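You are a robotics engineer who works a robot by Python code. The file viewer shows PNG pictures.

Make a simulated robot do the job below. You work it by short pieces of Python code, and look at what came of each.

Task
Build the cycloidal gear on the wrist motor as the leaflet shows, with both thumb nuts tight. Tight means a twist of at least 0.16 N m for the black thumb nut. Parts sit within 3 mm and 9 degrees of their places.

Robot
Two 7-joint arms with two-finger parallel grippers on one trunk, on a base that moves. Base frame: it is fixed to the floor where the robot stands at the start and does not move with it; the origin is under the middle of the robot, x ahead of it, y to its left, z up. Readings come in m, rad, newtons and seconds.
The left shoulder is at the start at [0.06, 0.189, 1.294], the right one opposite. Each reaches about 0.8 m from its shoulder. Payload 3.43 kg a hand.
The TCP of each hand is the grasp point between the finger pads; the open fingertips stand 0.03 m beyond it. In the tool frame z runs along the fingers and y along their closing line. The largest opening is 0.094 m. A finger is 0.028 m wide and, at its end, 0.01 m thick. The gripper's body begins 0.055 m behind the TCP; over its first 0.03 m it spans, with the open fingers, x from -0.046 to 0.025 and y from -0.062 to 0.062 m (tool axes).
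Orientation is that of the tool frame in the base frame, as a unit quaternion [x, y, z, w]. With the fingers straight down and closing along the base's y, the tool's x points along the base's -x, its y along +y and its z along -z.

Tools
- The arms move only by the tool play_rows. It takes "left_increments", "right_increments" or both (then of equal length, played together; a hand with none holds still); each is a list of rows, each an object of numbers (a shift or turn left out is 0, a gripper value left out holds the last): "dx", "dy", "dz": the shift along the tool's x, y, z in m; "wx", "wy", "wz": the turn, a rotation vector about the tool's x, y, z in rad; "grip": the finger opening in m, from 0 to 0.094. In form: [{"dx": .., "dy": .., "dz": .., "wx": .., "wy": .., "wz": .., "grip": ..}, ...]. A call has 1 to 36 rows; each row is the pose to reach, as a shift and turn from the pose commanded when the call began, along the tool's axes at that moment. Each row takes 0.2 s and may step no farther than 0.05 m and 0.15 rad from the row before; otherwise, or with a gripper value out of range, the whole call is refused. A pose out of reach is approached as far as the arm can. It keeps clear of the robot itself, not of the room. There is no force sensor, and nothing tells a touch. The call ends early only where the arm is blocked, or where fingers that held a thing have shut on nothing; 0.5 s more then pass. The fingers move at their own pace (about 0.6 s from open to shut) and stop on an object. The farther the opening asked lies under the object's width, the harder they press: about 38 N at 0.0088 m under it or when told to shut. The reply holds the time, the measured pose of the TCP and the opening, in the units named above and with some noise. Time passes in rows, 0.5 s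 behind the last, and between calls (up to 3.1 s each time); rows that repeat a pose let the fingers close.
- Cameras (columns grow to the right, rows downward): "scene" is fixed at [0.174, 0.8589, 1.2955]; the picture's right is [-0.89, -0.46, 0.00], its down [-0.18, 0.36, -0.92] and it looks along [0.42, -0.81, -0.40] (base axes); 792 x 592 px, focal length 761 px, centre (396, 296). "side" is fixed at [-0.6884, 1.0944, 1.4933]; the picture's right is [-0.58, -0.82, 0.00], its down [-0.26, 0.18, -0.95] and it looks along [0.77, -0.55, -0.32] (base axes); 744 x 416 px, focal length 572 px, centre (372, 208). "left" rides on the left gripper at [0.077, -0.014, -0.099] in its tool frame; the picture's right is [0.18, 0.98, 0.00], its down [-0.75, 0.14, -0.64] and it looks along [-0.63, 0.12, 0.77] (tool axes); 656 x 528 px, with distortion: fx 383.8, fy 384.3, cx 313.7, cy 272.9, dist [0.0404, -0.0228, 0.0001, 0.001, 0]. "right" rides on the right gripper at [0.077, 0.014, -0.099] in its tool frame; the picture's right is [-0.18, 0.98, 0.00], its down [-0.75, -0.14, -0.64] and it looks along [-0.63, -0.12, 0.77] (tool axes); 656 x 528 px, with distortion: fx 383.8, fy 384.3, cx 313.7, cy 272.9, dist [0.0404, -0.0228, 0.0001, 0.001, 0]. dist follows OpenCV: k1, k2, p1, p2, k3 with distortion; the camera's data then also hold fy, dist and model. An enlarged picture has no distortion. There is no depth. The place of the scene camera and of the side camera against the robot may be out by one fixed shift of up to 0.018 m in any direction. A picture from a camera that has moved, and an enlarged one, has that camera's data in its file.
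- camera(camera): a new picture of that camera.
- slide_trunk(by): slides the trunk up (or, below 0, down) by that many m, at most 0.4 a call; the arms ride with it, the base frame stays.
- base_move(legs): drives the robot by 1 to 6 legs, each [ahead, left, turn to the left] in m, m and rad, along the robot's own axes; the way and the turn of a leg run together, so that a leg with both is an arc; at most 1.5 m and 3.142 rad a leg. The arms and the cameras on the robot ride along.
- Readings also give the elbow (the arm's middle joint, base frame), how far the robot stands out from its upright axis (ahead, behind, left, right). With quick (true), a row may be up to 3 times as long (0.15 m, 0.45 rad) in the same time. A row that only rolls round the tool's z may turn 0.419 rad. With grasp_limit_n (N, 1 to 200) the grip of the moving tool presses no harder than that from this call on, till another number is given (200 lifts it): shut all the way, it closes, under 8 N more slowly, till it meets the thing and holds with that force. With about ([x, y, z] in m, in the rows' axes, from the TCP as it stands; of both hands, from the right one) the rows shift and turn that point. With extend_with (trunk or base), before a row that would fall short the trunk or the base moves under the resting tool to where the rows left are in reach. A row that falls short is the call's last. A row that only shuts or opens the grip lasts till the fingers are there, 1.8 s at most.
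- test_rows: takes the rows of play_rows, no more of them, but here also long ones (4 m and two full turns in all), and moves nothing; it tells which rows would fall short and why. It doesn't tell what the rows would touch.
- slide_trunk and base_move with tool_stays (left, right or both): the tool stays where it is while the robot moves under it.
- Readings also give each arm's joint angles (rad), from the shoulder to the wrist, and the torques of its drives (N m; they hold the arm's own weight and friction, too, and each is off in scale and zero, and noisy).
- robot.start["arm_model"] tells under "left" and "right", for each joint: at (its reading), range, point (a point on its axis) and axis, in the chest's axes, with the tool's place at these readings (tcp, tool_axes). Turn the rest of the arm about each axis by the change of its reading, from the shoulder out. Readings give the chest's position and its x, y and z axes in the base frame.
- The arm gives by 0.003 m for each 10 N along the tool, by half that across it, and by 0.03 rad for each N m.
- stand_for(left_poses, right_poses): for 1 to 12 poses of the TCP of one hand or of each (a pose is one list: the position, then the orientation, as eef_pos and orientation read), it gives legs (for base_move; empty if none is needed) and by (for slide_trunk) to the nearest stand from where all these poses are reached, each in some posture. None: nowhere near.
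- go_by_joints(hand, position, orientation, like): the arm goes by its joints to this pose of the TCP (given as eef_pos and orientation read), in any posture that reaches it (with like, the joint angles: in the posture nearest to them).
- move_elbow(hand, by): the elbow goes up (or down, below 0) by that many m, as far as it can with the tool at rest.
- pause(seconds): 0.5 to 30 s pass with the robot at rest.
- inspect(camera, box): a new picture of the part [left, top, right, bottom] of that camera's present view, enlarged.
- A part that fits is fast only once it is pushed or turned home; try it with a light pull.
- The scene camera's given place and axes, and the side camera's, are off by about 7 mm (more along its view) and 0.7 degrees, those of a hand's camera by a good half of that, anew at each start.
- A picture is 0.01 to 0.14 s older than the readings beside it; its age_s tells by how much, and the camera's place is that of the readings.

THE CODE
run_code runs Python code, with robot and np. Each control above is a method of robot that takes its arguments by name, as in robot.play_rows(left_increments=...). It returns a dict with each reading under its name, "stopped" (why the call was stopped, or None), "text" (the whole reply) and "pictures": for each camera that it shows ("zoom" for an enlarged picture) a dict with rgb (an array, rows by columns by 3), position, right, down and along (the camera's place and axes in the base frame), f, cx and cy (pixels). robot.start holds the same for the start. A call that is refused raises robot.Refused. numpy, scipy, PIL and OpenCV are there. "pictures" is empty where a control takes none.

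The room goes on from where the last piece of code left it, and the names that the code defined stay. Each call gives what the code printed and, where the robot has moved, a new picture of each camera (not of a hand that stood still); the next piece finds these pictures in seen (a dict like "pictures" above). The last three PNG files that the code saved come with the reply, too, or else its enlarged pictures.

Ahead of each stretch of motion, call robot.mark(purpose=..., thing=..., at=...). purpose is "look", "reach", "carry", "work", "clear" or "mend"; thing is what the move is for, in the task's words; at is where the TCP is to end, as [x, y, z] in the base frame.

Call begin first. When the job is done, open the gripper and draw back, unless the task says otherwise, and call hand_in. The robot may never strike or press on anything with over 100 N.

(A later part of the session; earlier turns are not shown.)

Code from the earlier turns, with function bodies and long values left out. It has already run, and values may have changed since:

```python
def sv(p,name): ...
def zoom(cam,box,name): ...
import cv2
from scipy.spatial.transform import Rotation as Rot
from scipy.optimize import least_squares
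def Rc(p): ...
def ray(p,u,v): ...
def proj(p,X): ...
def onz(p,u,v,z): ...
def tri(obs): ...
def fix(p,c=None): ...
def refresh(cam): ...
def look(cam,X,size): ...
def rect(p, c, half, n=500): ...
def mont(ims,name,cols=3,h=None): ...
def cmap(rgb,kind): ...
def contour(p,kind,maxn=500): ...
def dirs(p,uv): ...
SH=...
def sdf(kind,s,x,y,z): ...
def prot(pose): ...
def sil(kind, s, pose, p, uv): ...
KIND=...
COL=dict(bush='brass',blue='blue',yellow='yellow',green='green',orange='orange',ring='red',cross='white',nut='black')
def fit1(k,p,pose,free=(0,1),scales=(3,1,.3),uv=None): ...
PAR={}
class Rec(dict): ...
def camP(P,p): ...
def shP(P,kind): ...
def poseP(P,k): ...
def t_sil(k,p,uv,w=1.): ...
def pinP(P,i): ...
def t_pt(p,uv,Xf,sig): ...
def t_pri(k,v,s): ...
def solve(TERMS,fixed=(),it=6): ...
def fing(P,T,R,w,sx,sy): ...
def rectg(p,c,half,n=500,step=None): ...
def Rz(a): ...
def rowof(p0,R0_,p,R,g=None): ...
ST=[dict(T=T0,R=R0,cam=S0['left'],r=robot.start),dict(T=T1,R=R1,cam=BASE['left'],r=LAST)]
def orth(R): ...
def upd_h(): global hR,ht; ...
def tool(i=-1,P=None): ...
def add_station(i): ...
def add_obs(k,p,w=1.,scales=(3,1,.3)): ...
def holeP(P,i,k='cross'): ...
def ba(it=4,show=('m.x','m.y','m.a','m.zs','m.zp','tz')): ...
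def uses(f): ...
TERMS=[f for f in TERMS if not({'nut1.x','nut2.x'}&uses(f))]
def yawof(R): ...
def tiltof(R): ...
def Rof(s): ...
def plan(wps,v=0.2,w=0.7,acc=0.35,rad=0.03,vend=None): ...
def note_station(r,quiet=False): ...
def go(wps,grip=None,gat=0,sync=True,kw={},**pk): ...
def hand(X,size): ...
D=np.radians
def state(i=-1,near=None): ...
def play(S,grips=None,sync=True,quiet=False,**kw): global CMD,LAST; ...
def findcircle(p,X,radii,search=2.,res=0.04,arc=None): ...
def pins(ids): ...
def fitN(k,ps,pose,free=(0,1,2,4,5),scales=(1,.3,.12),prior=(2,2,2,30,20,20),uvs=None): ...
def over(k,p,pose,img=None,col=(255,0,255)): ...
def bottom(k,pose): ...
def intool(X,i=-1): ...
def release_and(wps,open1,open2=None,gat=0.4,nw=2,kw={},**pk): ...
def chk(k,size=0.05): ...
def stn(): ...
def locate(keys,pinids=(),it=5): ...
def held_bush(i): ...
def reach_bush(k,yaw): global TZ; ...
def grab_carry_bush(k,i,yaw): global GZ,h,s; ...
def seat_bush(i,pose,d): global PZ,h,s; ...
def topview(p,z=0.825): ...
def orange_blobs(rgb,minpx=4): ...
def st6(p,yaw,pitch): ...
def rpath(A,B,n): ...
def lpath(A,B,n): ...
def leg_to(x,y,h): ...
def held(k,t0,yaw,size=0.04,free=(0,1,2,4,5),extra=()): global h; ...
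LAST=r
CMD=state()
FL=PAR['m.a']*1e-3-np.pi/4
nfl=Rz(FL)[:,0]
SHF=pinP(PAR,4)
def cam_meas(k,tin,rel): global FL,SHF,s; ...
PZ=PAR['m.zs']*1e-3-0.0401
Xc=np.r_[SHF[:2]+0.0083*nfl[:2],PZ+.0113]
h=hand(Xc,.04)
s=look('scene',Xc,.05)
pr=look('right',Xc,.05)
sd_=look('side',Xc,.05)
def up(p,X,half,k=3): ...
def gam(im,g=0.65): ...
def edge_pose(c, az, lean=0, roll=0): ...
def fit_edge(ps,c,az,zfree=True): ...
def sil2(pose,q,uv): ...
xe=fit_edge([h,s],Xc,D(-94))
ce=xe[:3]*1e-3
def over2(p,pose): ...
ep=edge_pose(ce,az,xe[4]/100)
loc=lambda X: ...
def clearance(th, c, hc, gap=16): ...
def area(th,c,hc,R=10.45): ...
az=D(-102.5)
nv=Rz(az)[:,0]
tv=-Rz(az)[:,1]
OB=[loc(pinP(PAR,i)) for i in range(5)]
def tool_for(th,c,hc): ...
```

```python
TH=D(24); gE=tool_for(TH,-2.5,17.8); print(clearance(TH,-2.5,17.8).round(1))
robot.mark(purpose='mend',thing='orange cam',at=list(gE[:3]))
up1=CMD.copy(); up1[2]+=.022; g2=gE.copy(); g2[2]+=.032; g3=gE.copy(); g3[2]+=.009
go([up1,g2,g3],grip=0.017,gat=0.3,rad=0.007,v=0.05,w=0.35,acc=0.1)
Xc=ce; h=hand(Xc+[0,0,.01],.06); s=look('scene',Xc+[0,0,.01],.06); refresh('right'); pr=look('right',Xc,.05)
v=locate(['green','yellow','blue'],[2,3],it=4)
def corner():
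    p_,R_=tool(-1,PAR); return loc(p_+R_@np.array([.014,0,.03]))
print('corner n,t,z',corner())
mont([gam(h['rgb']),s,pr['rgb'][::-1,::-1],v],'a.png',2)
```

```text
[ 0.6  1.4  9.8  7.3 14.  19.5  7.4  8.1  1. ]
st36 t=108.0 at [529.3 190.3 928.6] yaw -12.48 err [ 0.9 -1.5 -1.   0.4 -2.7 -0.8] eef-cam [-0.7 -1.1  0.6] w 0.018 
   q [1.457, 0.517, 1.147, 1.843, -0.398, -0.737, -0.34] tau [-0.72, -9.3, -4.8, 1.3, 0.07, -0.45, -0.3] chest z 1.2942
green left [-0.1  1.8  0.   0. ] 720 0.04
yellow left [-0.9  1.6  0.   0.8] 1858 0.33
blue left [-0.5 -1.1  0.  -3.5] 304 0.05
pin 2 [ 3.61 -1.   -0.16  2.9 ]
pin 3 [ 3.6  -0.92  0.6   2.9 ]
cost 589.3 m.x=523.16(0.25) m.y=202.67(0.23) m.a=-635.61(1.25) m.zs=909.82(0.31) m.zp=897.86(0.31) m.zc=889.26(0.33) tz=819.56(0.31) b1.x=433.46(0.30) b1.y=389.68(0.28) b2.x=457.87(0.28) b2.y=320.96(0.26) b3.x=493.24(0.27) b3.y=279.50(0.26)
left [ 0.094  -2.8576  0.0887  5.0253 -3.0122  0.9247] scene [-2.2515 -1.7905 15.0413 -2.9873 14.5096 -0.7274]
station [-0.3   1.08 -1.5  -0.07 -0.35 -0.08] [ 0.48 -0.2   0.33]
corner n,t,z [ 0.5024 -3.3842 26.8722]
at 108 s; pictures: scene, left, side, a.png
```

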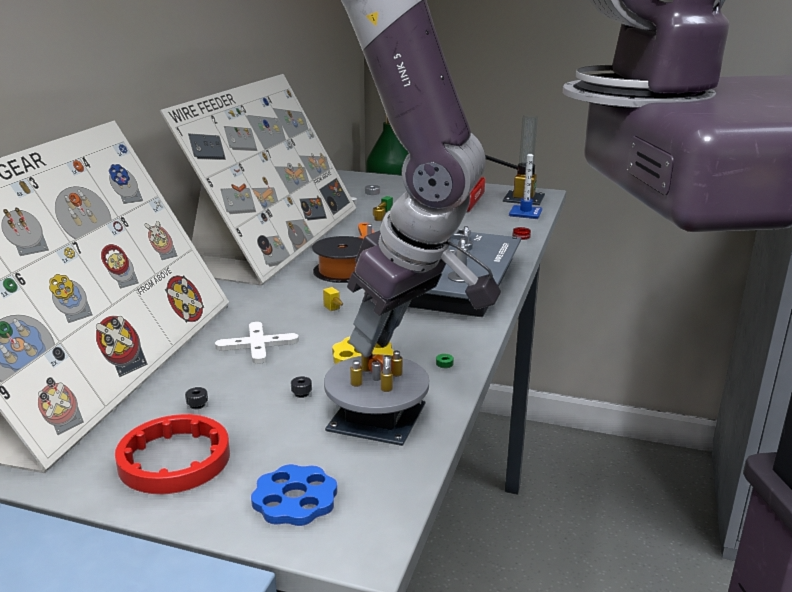

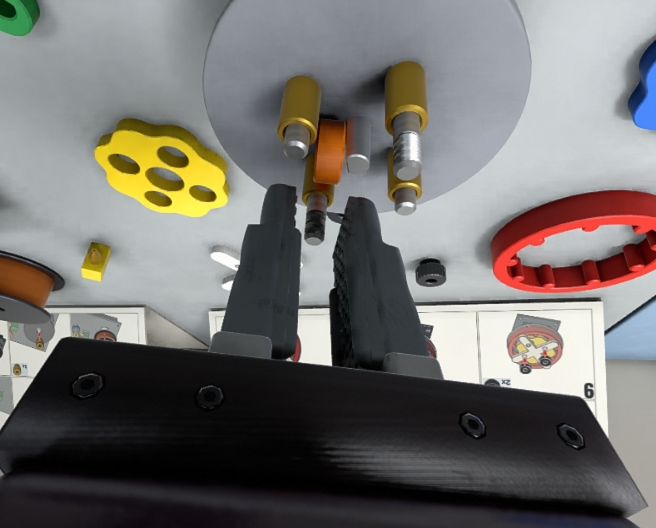

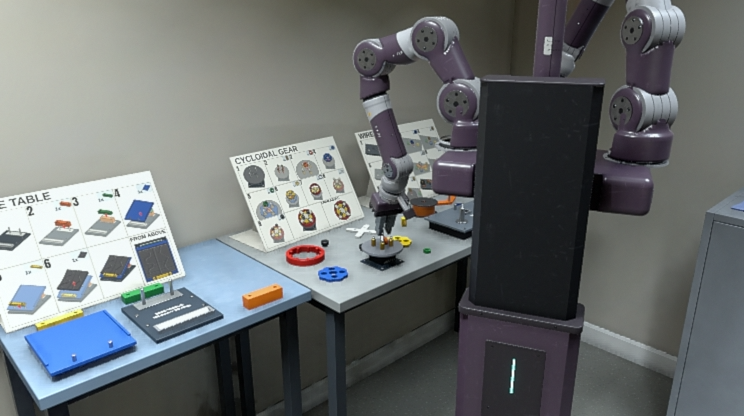

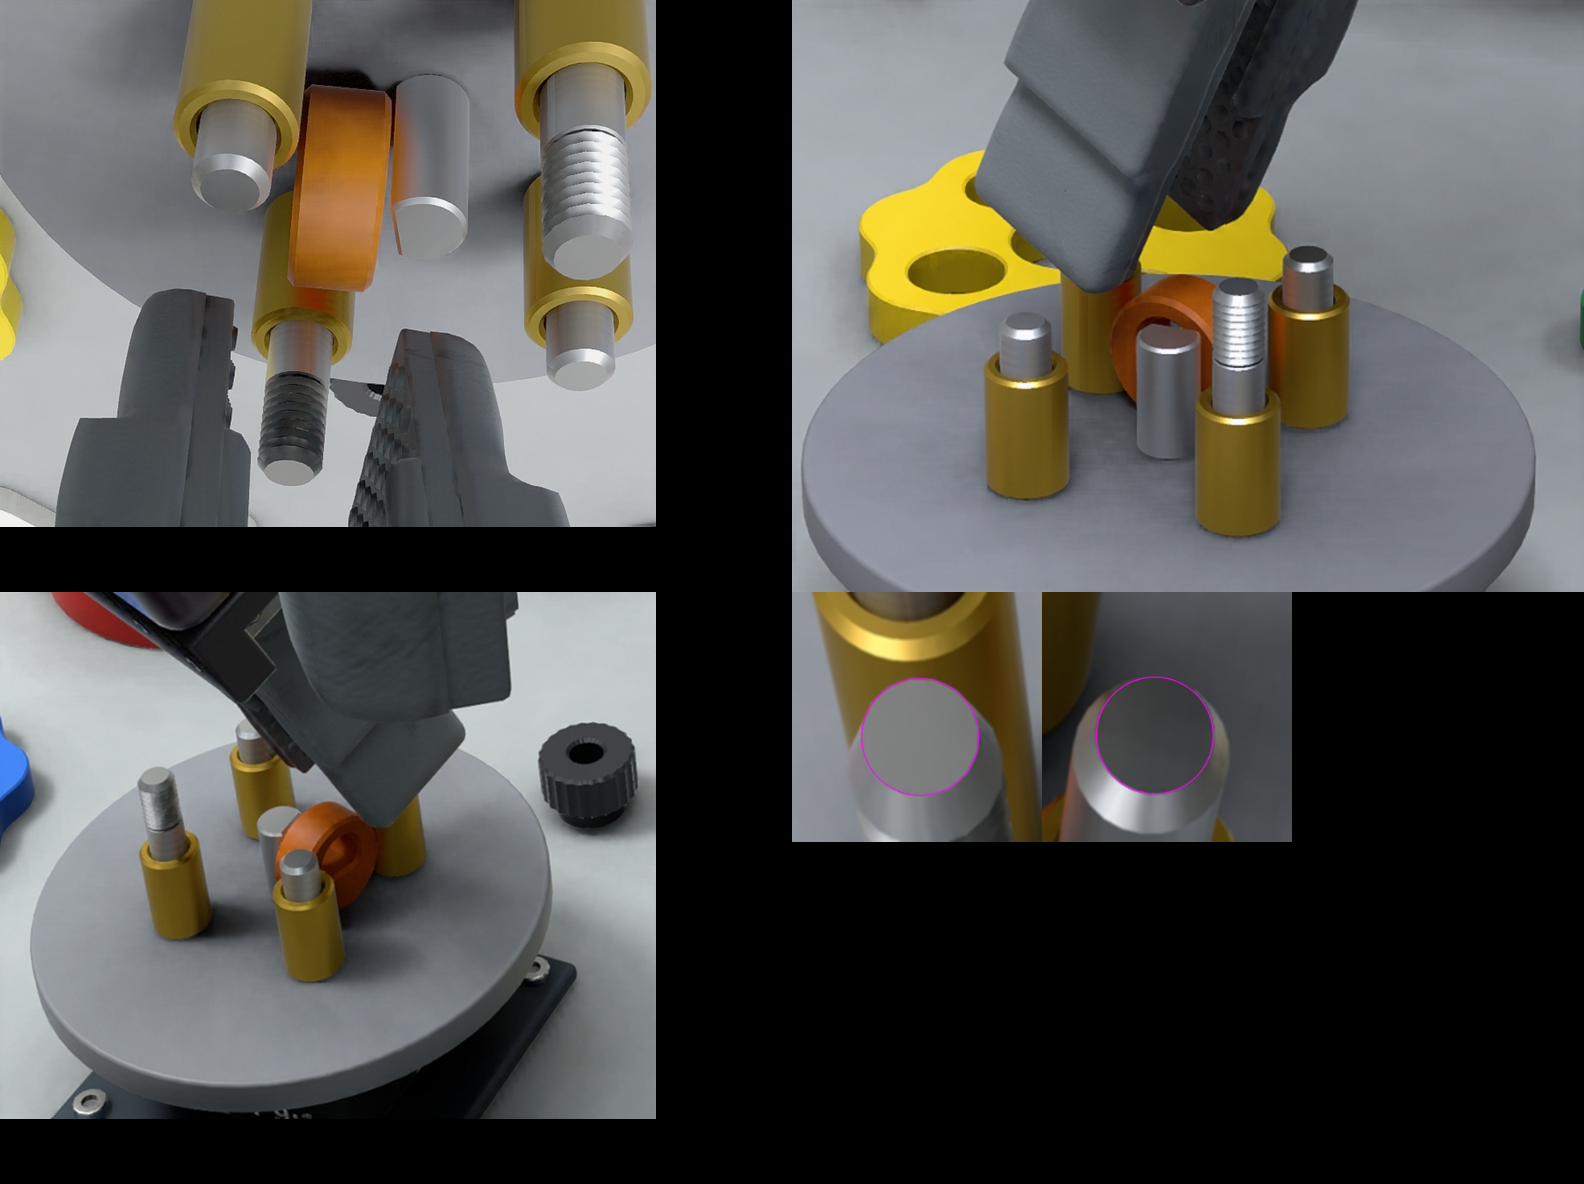

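```python
c_=corner(); dd=np.array([0.2,-2.5,17.6])-c_
g=CMD.copy(); g[:3]+=(nv*dd[0]+tv*dd[1]+np.array([0,0,dd[2]]))*1e-3
robot.mark(purpose='mend',thing='orange cam',at=list(g[:3]))
go([g],v=0.03,acc=0.08,sync=False)
play([CMD.copy()],{0:0.0},sync=False)
h=hand(Xc+[0,0,.01],.05); s=look('scene',Xc+[0,0,.01],.06); ims=[gam(h['rgb']),s]
GRIPZ=CMD[2]-PZ
if 0.0082<LAST['left_gripper_width']<0.0112:
    g=CMD.copy(); g[2]+=0.05; go([g],v=0.05,acc=0.08,sync=False)
    ims+=[gam(hand(Xc+[0,0,.055],.05)['rgb']),look('scene',Xc+[0,0,.035],.08)]
mont(ims,'a.png',2)
```

```text
st37 t=109.2 at [527.4 191.6 919.6] yaw -12.49 err [-0.4 -0.3 -0.5  0.1 -1.7  0.1] eef-cam [ 0.2 -0.6  1. ] w 0.018 
   q [1.461, 0.55, 1.159, 1.808, -0.396, -0.749, -0.351] tau [-0.98, -8.74, -4.74, 0.94, 0.06, -0.52, -0.33] chest z 1.2942
st38 t=110.1 at [527.7 191.3 920.8] yaw -12.40 err [-0.  -0.7  0.7  1.6 -4.8  2.9] eef-cam [-0.2 -0.3 -0.1] w 0.0092 
   q [1.463, 0.552, 1.155, 1.808, -0.4, -0.74, -0.347] tau [-0.54, -8.53, -5.36, 0.35, 0.09, -0.36, -0.26] chest z 1.2929
st39 t=112.2 at [527.6 190.5 970.4] yaw -12.40 err [-0.2 -1.5  0.3  1.7 -3.1  2.4] eef-cam [0.  0.4 0.3] w 0.0092 
   q [1.461, 0.363, 1.087, 2.002, -0.426, -0.684, -0.309] tau [-0.47, -8.17, -5.6, 0.9, -0.06, -0.39, -0.26] chest z 1.2929
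at 112 s; pictures: scene, left, side, a.png
```

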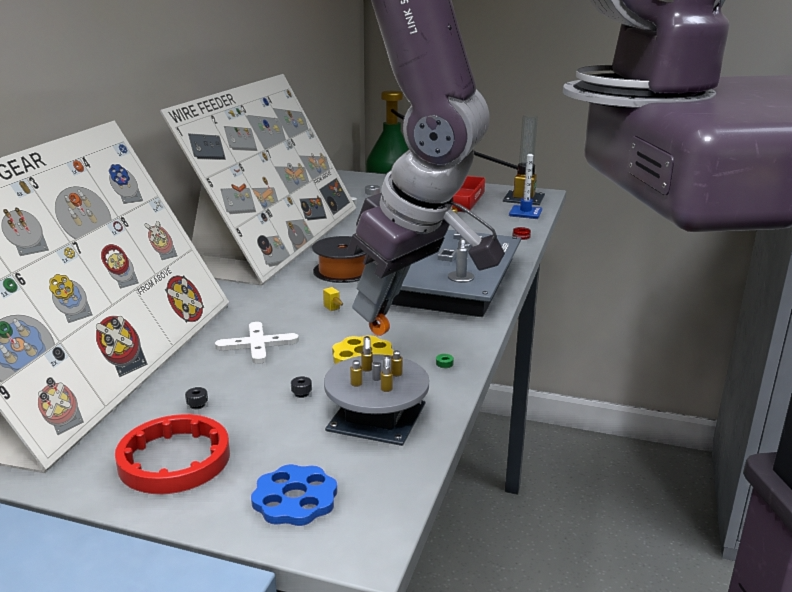

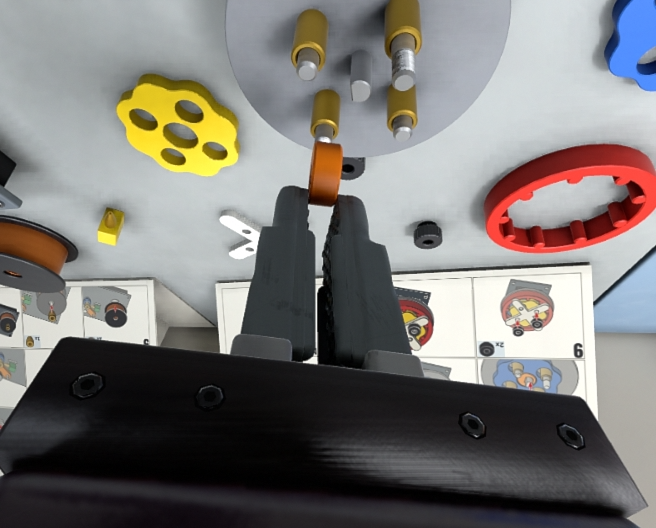

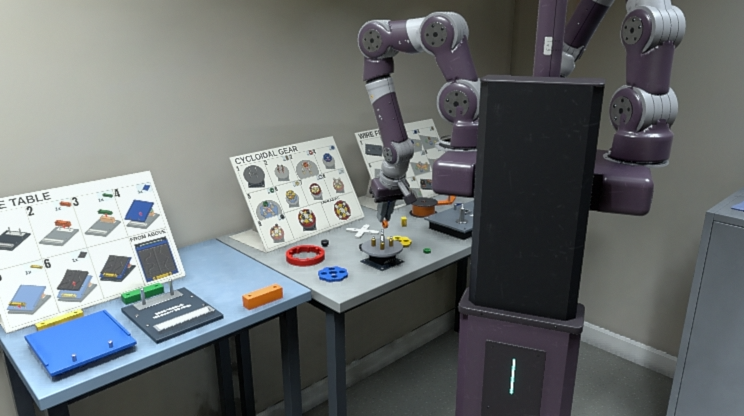

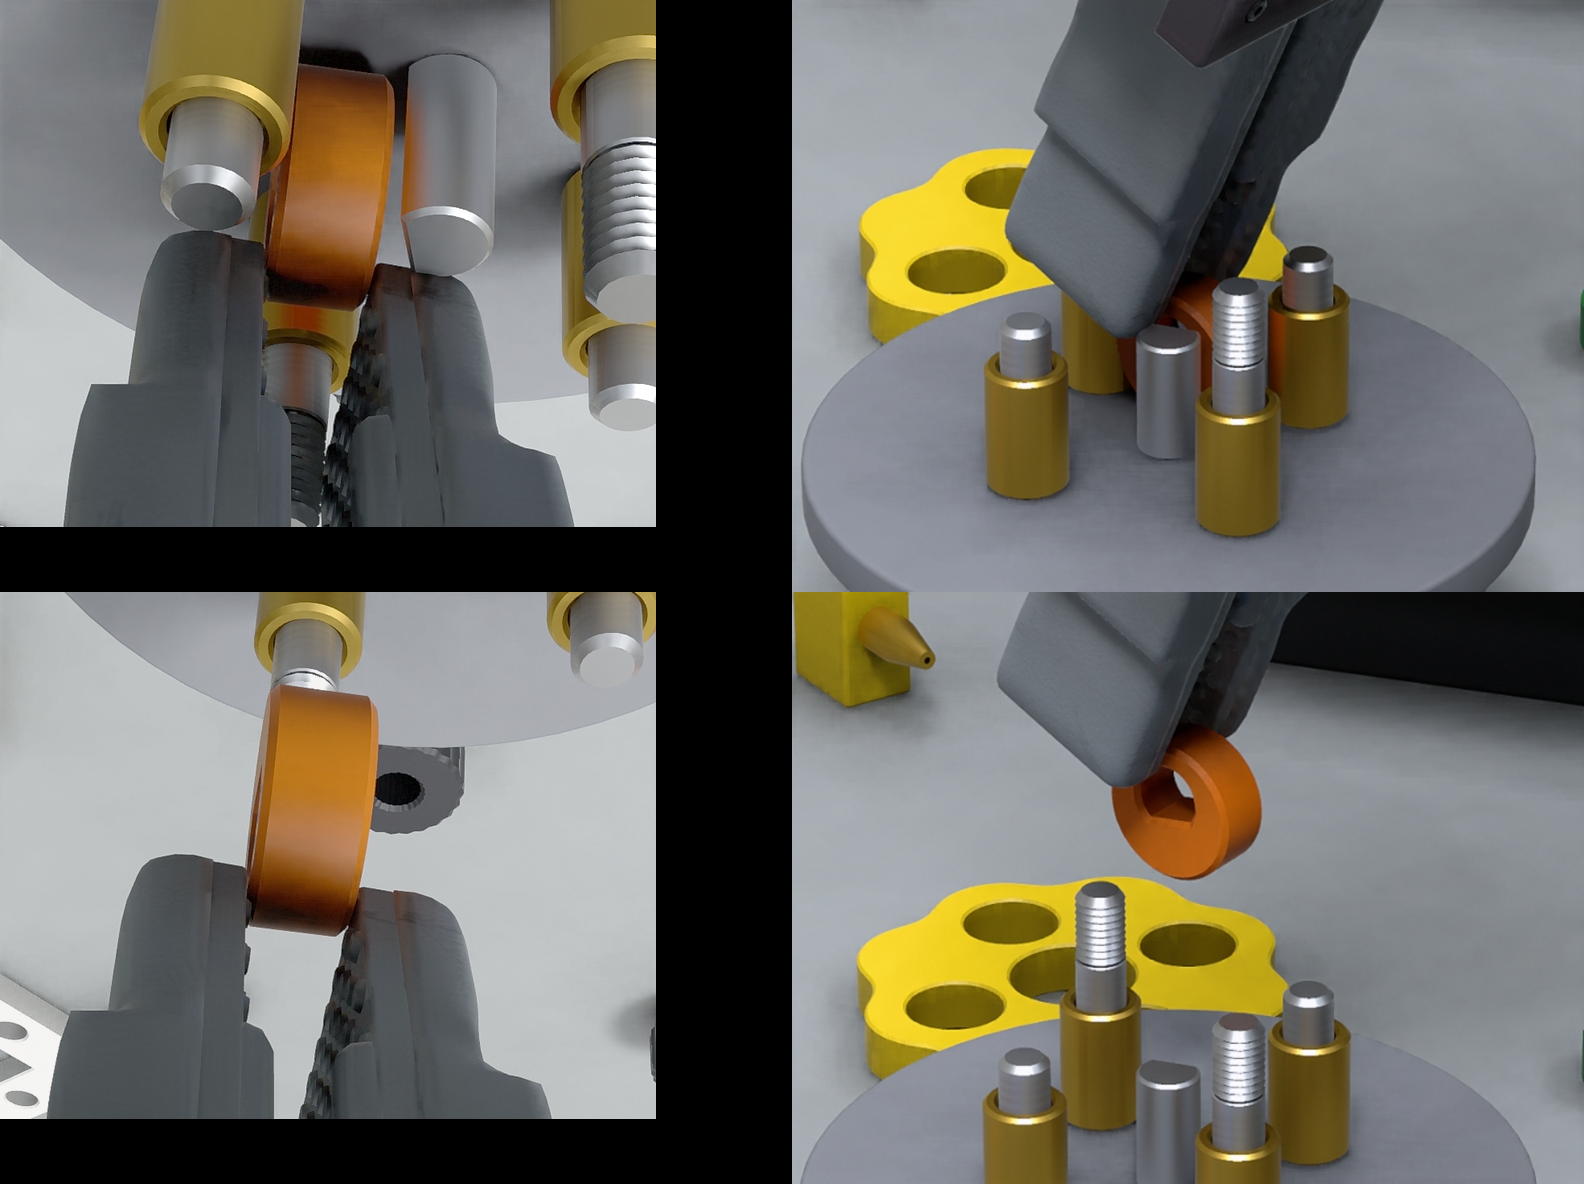

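```python
h=hand(Xc+[0,0,.052],.05); s=look('scene',Xc+[0,0,.05],.06); v=locate(['yellow','ring'],[1,2,3],it=3)
xe=fit_edge([h,s],Xc+[-.001,0,.05],D(-101)); print(xe[:3],np.degrees(xe[3:]/100)); mont([over2(h,edge_pose(xe[:3]*1e-3,xe[3]/100,xe[4]/100)),over2(s,edge_pose(xe[:3]*1e-3,xe[3]/100,xe[4]/100))],'b.png',2)
offc=xe[:3]*1e-3-CMD[:3]; print(offc, GRIPZ)
assert abs(offc[2]-0.0113+GRIPZ)<0.002
TZ=PAR['tz']*1e-3
g=CMD.copy(); g[:3]=np.array([0.472,0.292,TZ+0.0113])-offc
a_=g.copy(); a_[2]=CMD[2]+0.002
robot.mark(purpose='mend',thing='orange cam',at=list(g[:3]))
S=plan([a_,g],v=0.1,acc=0.1,rad=0.03); tr=robot.test_rows(left_increments=[rowof(CMD[:3],Rof(CMD),s_[:3],Rof(s_)) for s_ in S])['text']; print(tr); assert tr.startswith('every')
play(S,sync=False)
Xt=np.array([0.472,0.292,TZ+0.0113]); mont([hand(Xt,.06),look('scene',Xt,.07)],'a.png',2)
```

```text
yellow left [ 0.  -1.2  0.   1.1] 2086 0.06
ring left [-0.1 -1.1  0.   0. ] 2113 0.12
pin 1 [ 2.79  0.2  -1.1   3.  ]
pin 2 [ 3.89  0.22 -1.1   3.  ]
pin 3 [ 3.45  0.16 -1.18  3.  ]
cost 612.6 m.x=523.15(0.25) m.y=202.57(0.23) m.a=-635.70(1.16) m.zs=909.86(0.31) m.zp=897.90(0.31) m.zc=889.30(0.33) tz=819.61(0.31) b1.x=433.47(0.30) b1.y=389.56(0.28) b2.x=457.87(0.28) b2.y=320.86(0.25) b3.x=493.23(0.27) b3.y=279.39(0.25)
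left [ 0.0672 -2.838   0.0704  4.8821 -3.0542  0.9988] scene [-2.251  -1.8525 15.1762 -2.9913 14.5785 -0.7182]
station [ 0.94 -0.33 -0.01 -0.96  0.33  0.37] [-0.22 -0.93 -0.16]
[266, 156]
[525.805  191.147  930.3177] [-99.0983  -0.6681]
[-0.002  -0.0008 -0.0398] 0.05037017570230007
every row is in reach
st40 t=116.3 at [474.5 292.8 870.2] yaw -12.45 err [ 0.6  0.  -0.5  0.7  0.7  4.5] eef-cam [ 0.2 -0.3  1. ] w 0.0092 
   q [2.056, 0.789, 1.075, 1.597, -0.777, -0.586, -0.578] tau [-0.66, -10.63, -4.59, 1.42, 0.04, -0.4, -0.33] chest z 1.2941
at 116 s; pictures: scene, left, side, b.png, a.png
```

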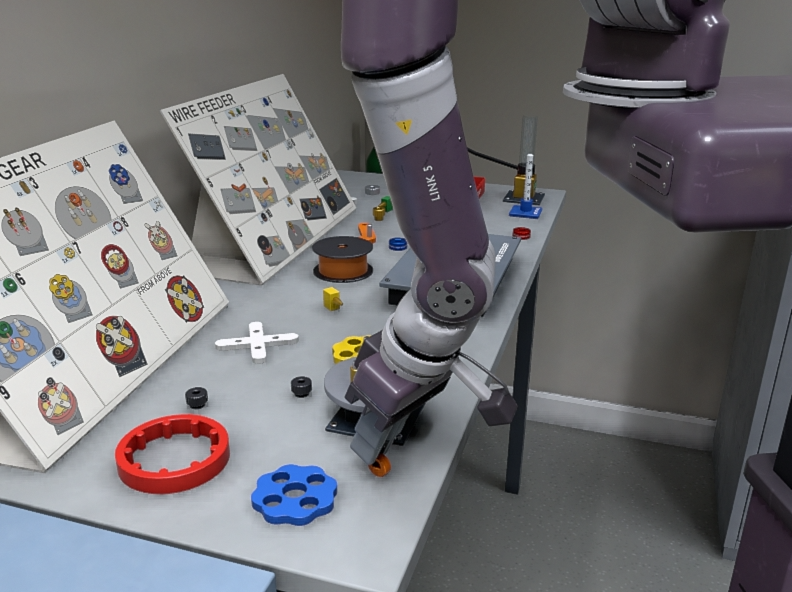

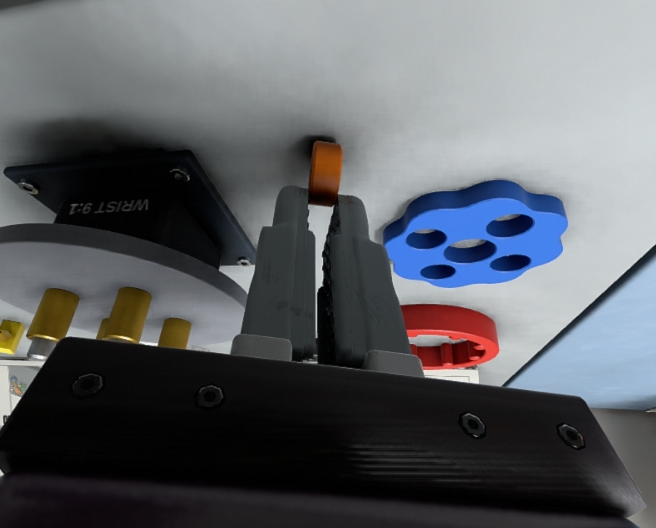

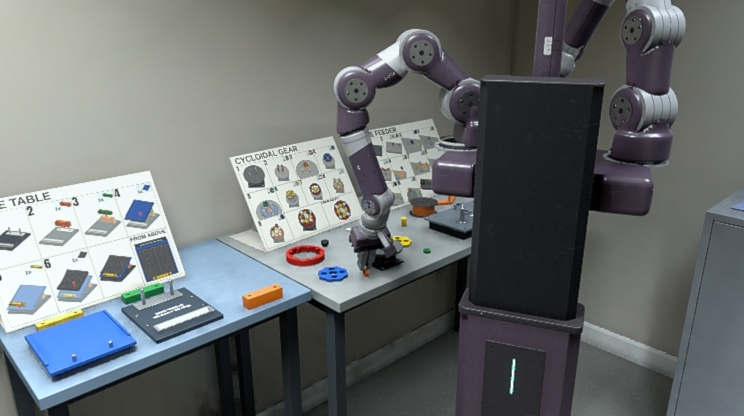

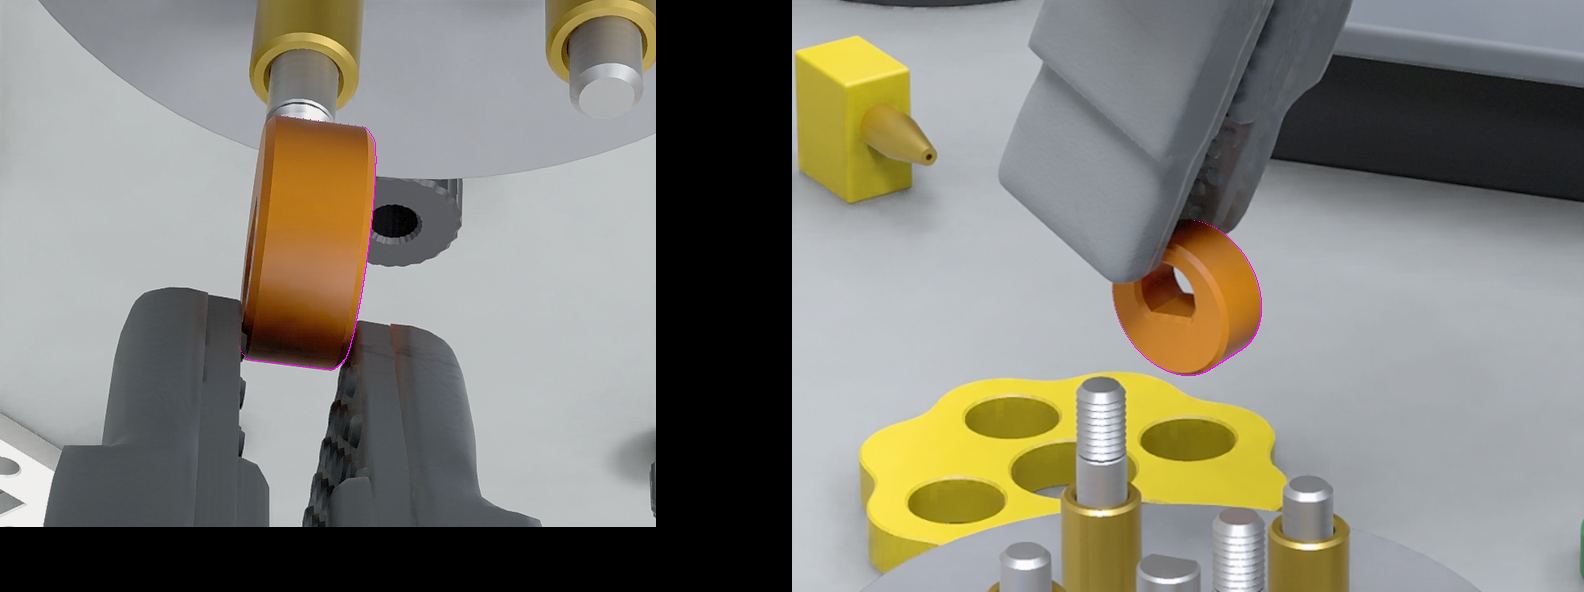

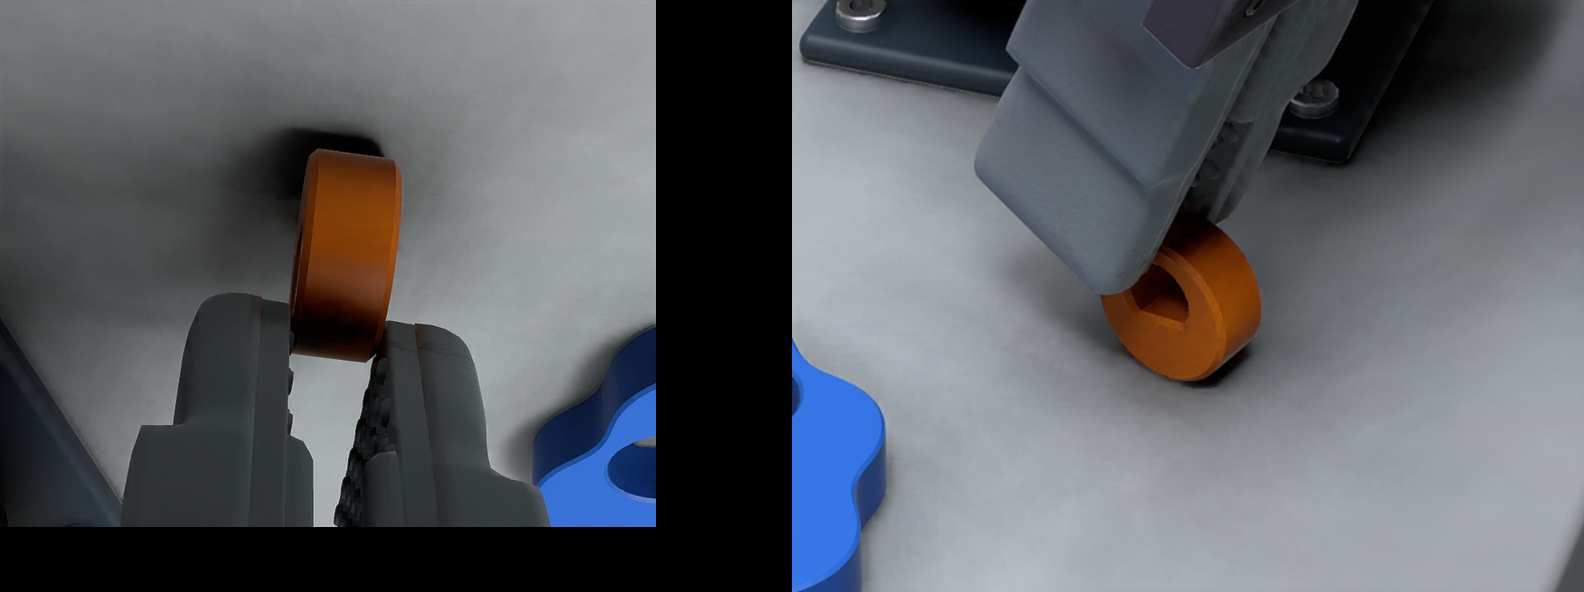

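```python
g=CMD.copy(); g[:3]+=-nv*0.0225+tv*0.003+[0,0,-0.0015]
robot.mark(purpose='mend',thing='orange cam',at=list(g[:3]))
go([g],grip=0.028,v=0.03,acc=0.1,sync=False)
Xt=np.array([0.472,0.292,TZ+0.01])-nv*0.016; h=hand(Xt,.06); s=look('scene',Xt,.07); mont([h,s],'a.png',2)
```

```text
st41 t=117.7 at [476.7 313.  869.5] yaw -12.40 err [ 0.8 -2.4  0.3  1.6  0.9  3.9] eef-cam [-0.2  0.1 -0.2] w 0.0284 
   q [2.093, 0.824, 1.009, 1.58, -0.862, -0.543, -0.52] tau [-0.27, -10.5, -5.1, 0.88, -0.09, -0.29, -0.23] chest z 1.2941
at 118 s; pictures: scene, left, side, a.png
```

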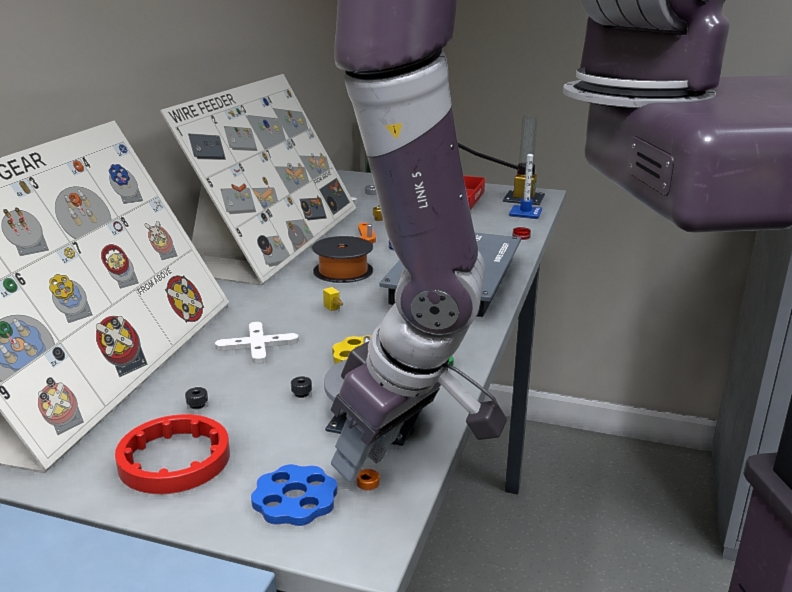

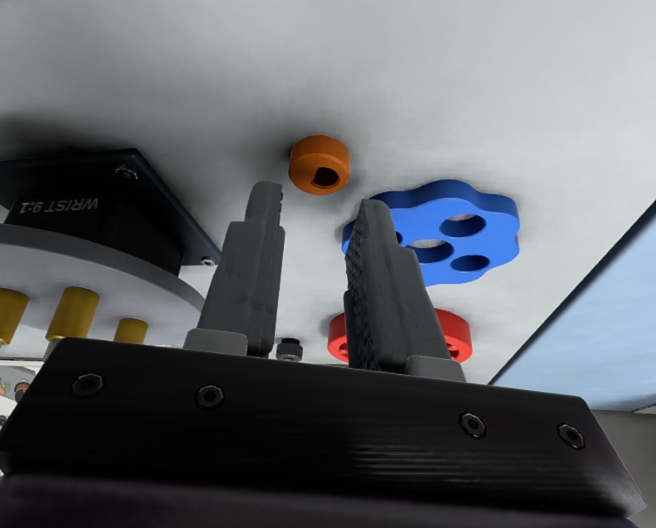

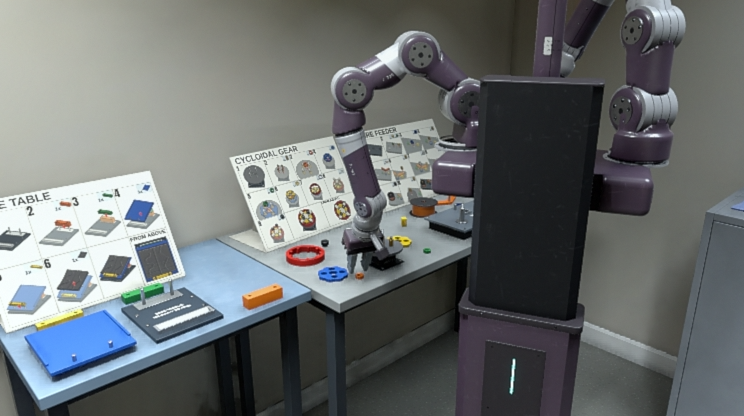

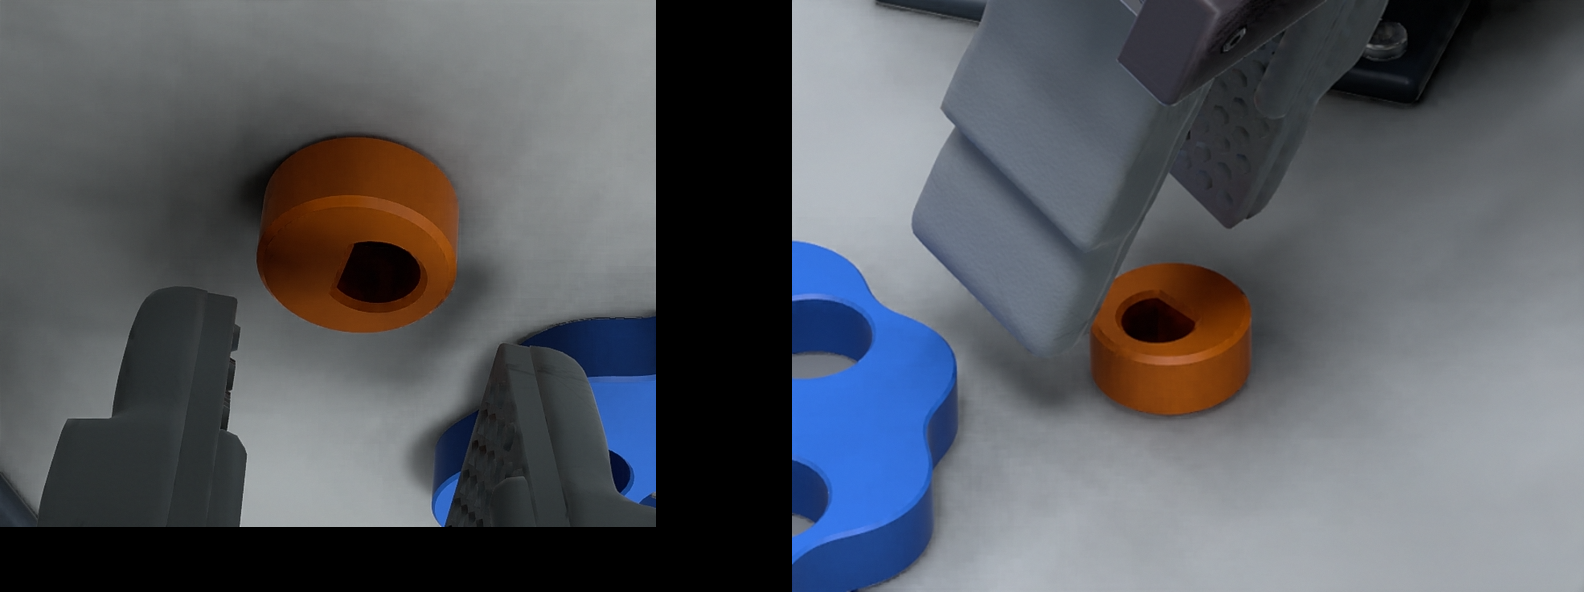

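```python
locate(['blue','ring'],it=3)
po=fitN('orange',[h,s],np.r_[Xt,D(-120)],free=(0,1),scales=(3,1,.3,.12),prior=(9,9,9,30,20,20)); print(po)
mont([gam(rect(camP(PAR,h),po,.0125)),gam(rect(camP(PAR,s),po,.0125))],'a.png',2)
def vclear(alpha,c,hc,th=np.pi/4,ex=2.,gap=30):
    u=np.array([np.cos(alpha),np.sin(alpha)]); w=np.array([-u[1],u[0]]); s_=np.linspace(0,1,120)[:,None]
    K=np.array([c,hc]); up_=np.array([-np.sin(th),np.cos(th)]); ac=np.array([np.cos(th),np.sin(th)]); pts=np.r_[K+s_*40*up_,K+s_*28*ac]; out=[]
    for i,z0 in enumerate([40.1,28.2,40.1,28.2]):
        P_=24.47*np.array([np.cos(D(45+90*i)),np.sin(D(45+90*i))])-[ex,0]; n0,t0=abs(P_@u),P_@w; dn=max(11-n0,n0-gap/2-10,0); m=[]
        for r_,zt in [(4,z0),(6.5,21)]:
            dr=np.hypot(dn,pts[:,0]-t0)-r_; dz=pts[:,1]-zt; m.append((np.hypot(np.maximum(dr,0),np.maximum(dz,0))+np.minimum(np.maximum(dr,dz),0)).min())
        out.append(min(m))
    return np.array(out)
for al in(-15,-17,-19,-21):
    for c_ in(0,0.5): print(al,c_,vclear(D(al),c_,23).round(2))
```

```text
blue left [ 1.3  0.1  0.  -1.4] 1191 0.16
ring left [      2.1      -0.1       0.  3664889.3] 448 0.28
cost 618.2 m.x=523.18(0.25) m.y=202.54(0.22) m.a=-635.81(1.16) m.zs=909.95(0.30) m.zp=897.98(0.30) m.zc=889.39(0.32) tz=819.70(0.30) b1.x=433.51(0.29) b1.y=389.54(0.27) b2.x=457.91(0.27) b2.y=320.83(0.25) b3.x=493.27(0.27) b3.y=279.37(0.24)
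left [ 0.058  -2.7939  0.0313  4.9654 -3.0696  1.041 ] scene [-2.3224 -1.9418 15.1733 -2.983  14.6443 -0.7105]
station [ 0.14 -0.5  -0.11  1.07  0.92  0.11] [ 0.71 -2.29  0.01]
fit orange [(434, 799), (333, 619)]
[ 0.4759  0.3112  0.8296 -2.0944  0.      0.    ]
-15 0 [-0.13  1.78  0.44  2.51]
-15 0.5 [-0.4   1.43  0.79  2.87]
-17 0 [0.14 1.21 0.78 2.03]
-17 0.5 [-0.13  0.85  1.13  2.38]
-19 0 [0.57 0.62 1.09 1.55]
-19 0.5 [0.25 0.28 1.45 1.9 ]
-21 0 [1.08 0.08 1.39 1.04]
-21 0.5 [ 0.77 -0.21  1.75  1.39]
at 118 s; pictures: a.png
```

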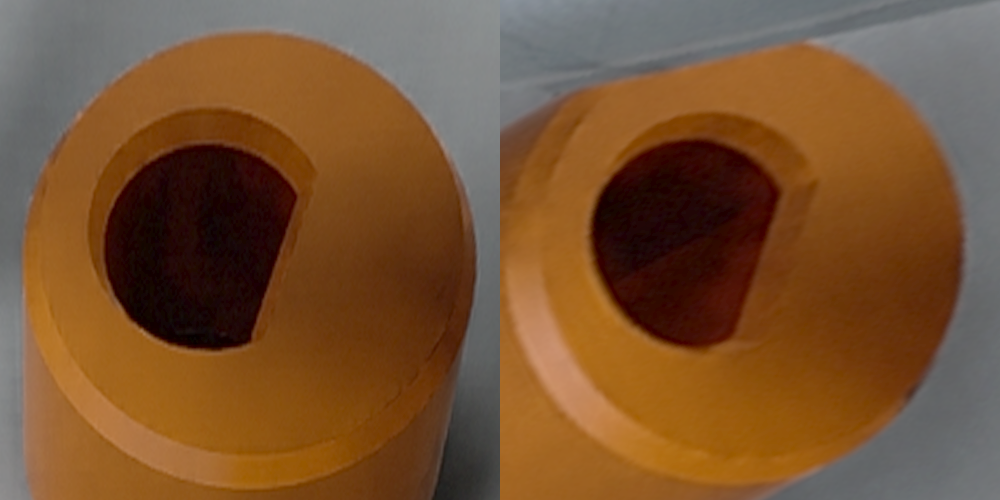

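```python
bad=[i for i,f in enumerate(TERMS) if {'ring.x',f'n.{len(ST)-1}.0'}<=uses(f)]; TERMS=[f for i,f in enumerate(TERMS) if i not in bad]
def fit1(k,p,pose,free=(0,1),scales=(3,1,.3),uv=None):
    kind=KIND[k]; s=SH[kind]; q=fix(p); pose=np.array(pose,float); free=list(free)
    if uv is None: uv=contour(p,COL[kind])
    for sc in scales:
        u=uv[np.abs(sil(kind,s,pose,q,uv))<4*sc]; u=u[::max(1,len(u)//400)]
        if len(u)<10: return pose,u,9
        def f(v):
            pp=pose.copy(); pp[free]+=(v-1)*1e-3; return np.r_[sil(kind,s,pp,q,u),(v-1)*.02]
        v=least_squares(f,np.ones(len(free)),loss='cauchy',f_scale=sc,bounds=(-100,100),diff_step=1e-3).x; pose[free]+=(v-1)*1e-3
    r=sil(kind,s,pose,q,uv); u=uv[np.abs(r)<1.0]
    return pose,u,np.median(np.abs(r[np.abs(r)<1.0]))
po[3]=D(-107.1); KC=np.array([.014,0,.03]); ALPHA=D(-19)
def vpose(top,flat,g=0.0043,pitch=D(45)):
    s_=st6([0,0,0],flat+ALPHA+np.pi/2,pitch); s_[:3]=np.array(top[:3])-[0,0,g]-Rof(s_)@KC; return s_
gV=vpose(po,po[3])
robot.mark(purpose='mend',thing='orange cam',at=list(gV[:3]))
g=CMD.copy(); g[2]+=0.018; S=plan([g],v=0.05,acc=0.15)
r=robot.play_rows(left_increments=[rowof(CMD[:3],Rof(CMD),s_[:3],Rof(s_),0.034) for s_ in S],right_increments=[{'grip':0.094} for s_ in S]); LAST=r; assert not r['stopped']
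r=robot.base_move(legs=[leg_to(0.036,0.069,-0.95)],tool_stays='left'); LAST=r; print(r['stopped'],r['robot x, y, heading'])
CMD=g; note_station(r); CMD=state(near=CMD[3])
hv=gV.copy(); hv[2]+=0.011; S=plan([hv],v=0.06,w=0.45,acc=0.1)
gM=vpose(np.r_[SHF[:2]+0.002*nfl[:2],PZ+.0268],FL); u1=gV.copy(); u1[2]=gM[2]+.035; u2=gM.copy(); u2[2]+=.035
tr=robot.test_rows(left_increments=[rowof(CMD[:3],Rof(CMD),s_[:3],Rof(s_)) for s_ in list(S)+[gV,u1,u2,gM]])['text']; print(tr); assert tr.startswith('every')
play(S)
refresh('right'); h=hand(po[:3],.05); s=look('scene',po[:3],.06); pr=look('right',po[:3],.05); mont([h,s,pr['rgb'][::-1,::-1]],'a.png',2)
```

```text
None [0.0359, 0.0726, -0.951]
st42 t=121.6 at [476.2 314.5 886.5] yaw -12.50 err [ 0.3 -0.9 -0.7 -0.   3.2  2.1] eef-cam [0.2 0.  0.1] w 0.0341 
   q [1.815, 0.813, 0.892, 1.587, -0.831, -0.504, -0.284] tau [-0.31, -12.07, -5.46, 0.44, 0.09, -0.51, -0.33] chest z 1.2931
every row is in reach
st43 t=124.1 at [467.  317.1 866.8] yaw -36.03 err [ 0.2 -0.7 -0.6  1.3  1.2  4.1] eef-cam [-0.7  0.2  0.1] w 0.0341 
   q [2.087, 1.169, 0.632, 1.45, -1.66, -0.766, -0.155] tau [-0.44, -12.9, -5.64, 0.64, -0.05, -0.74, -0.28] chest z 1.2931
at 124 s; pictures: scene, right, left, side, a.png
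```

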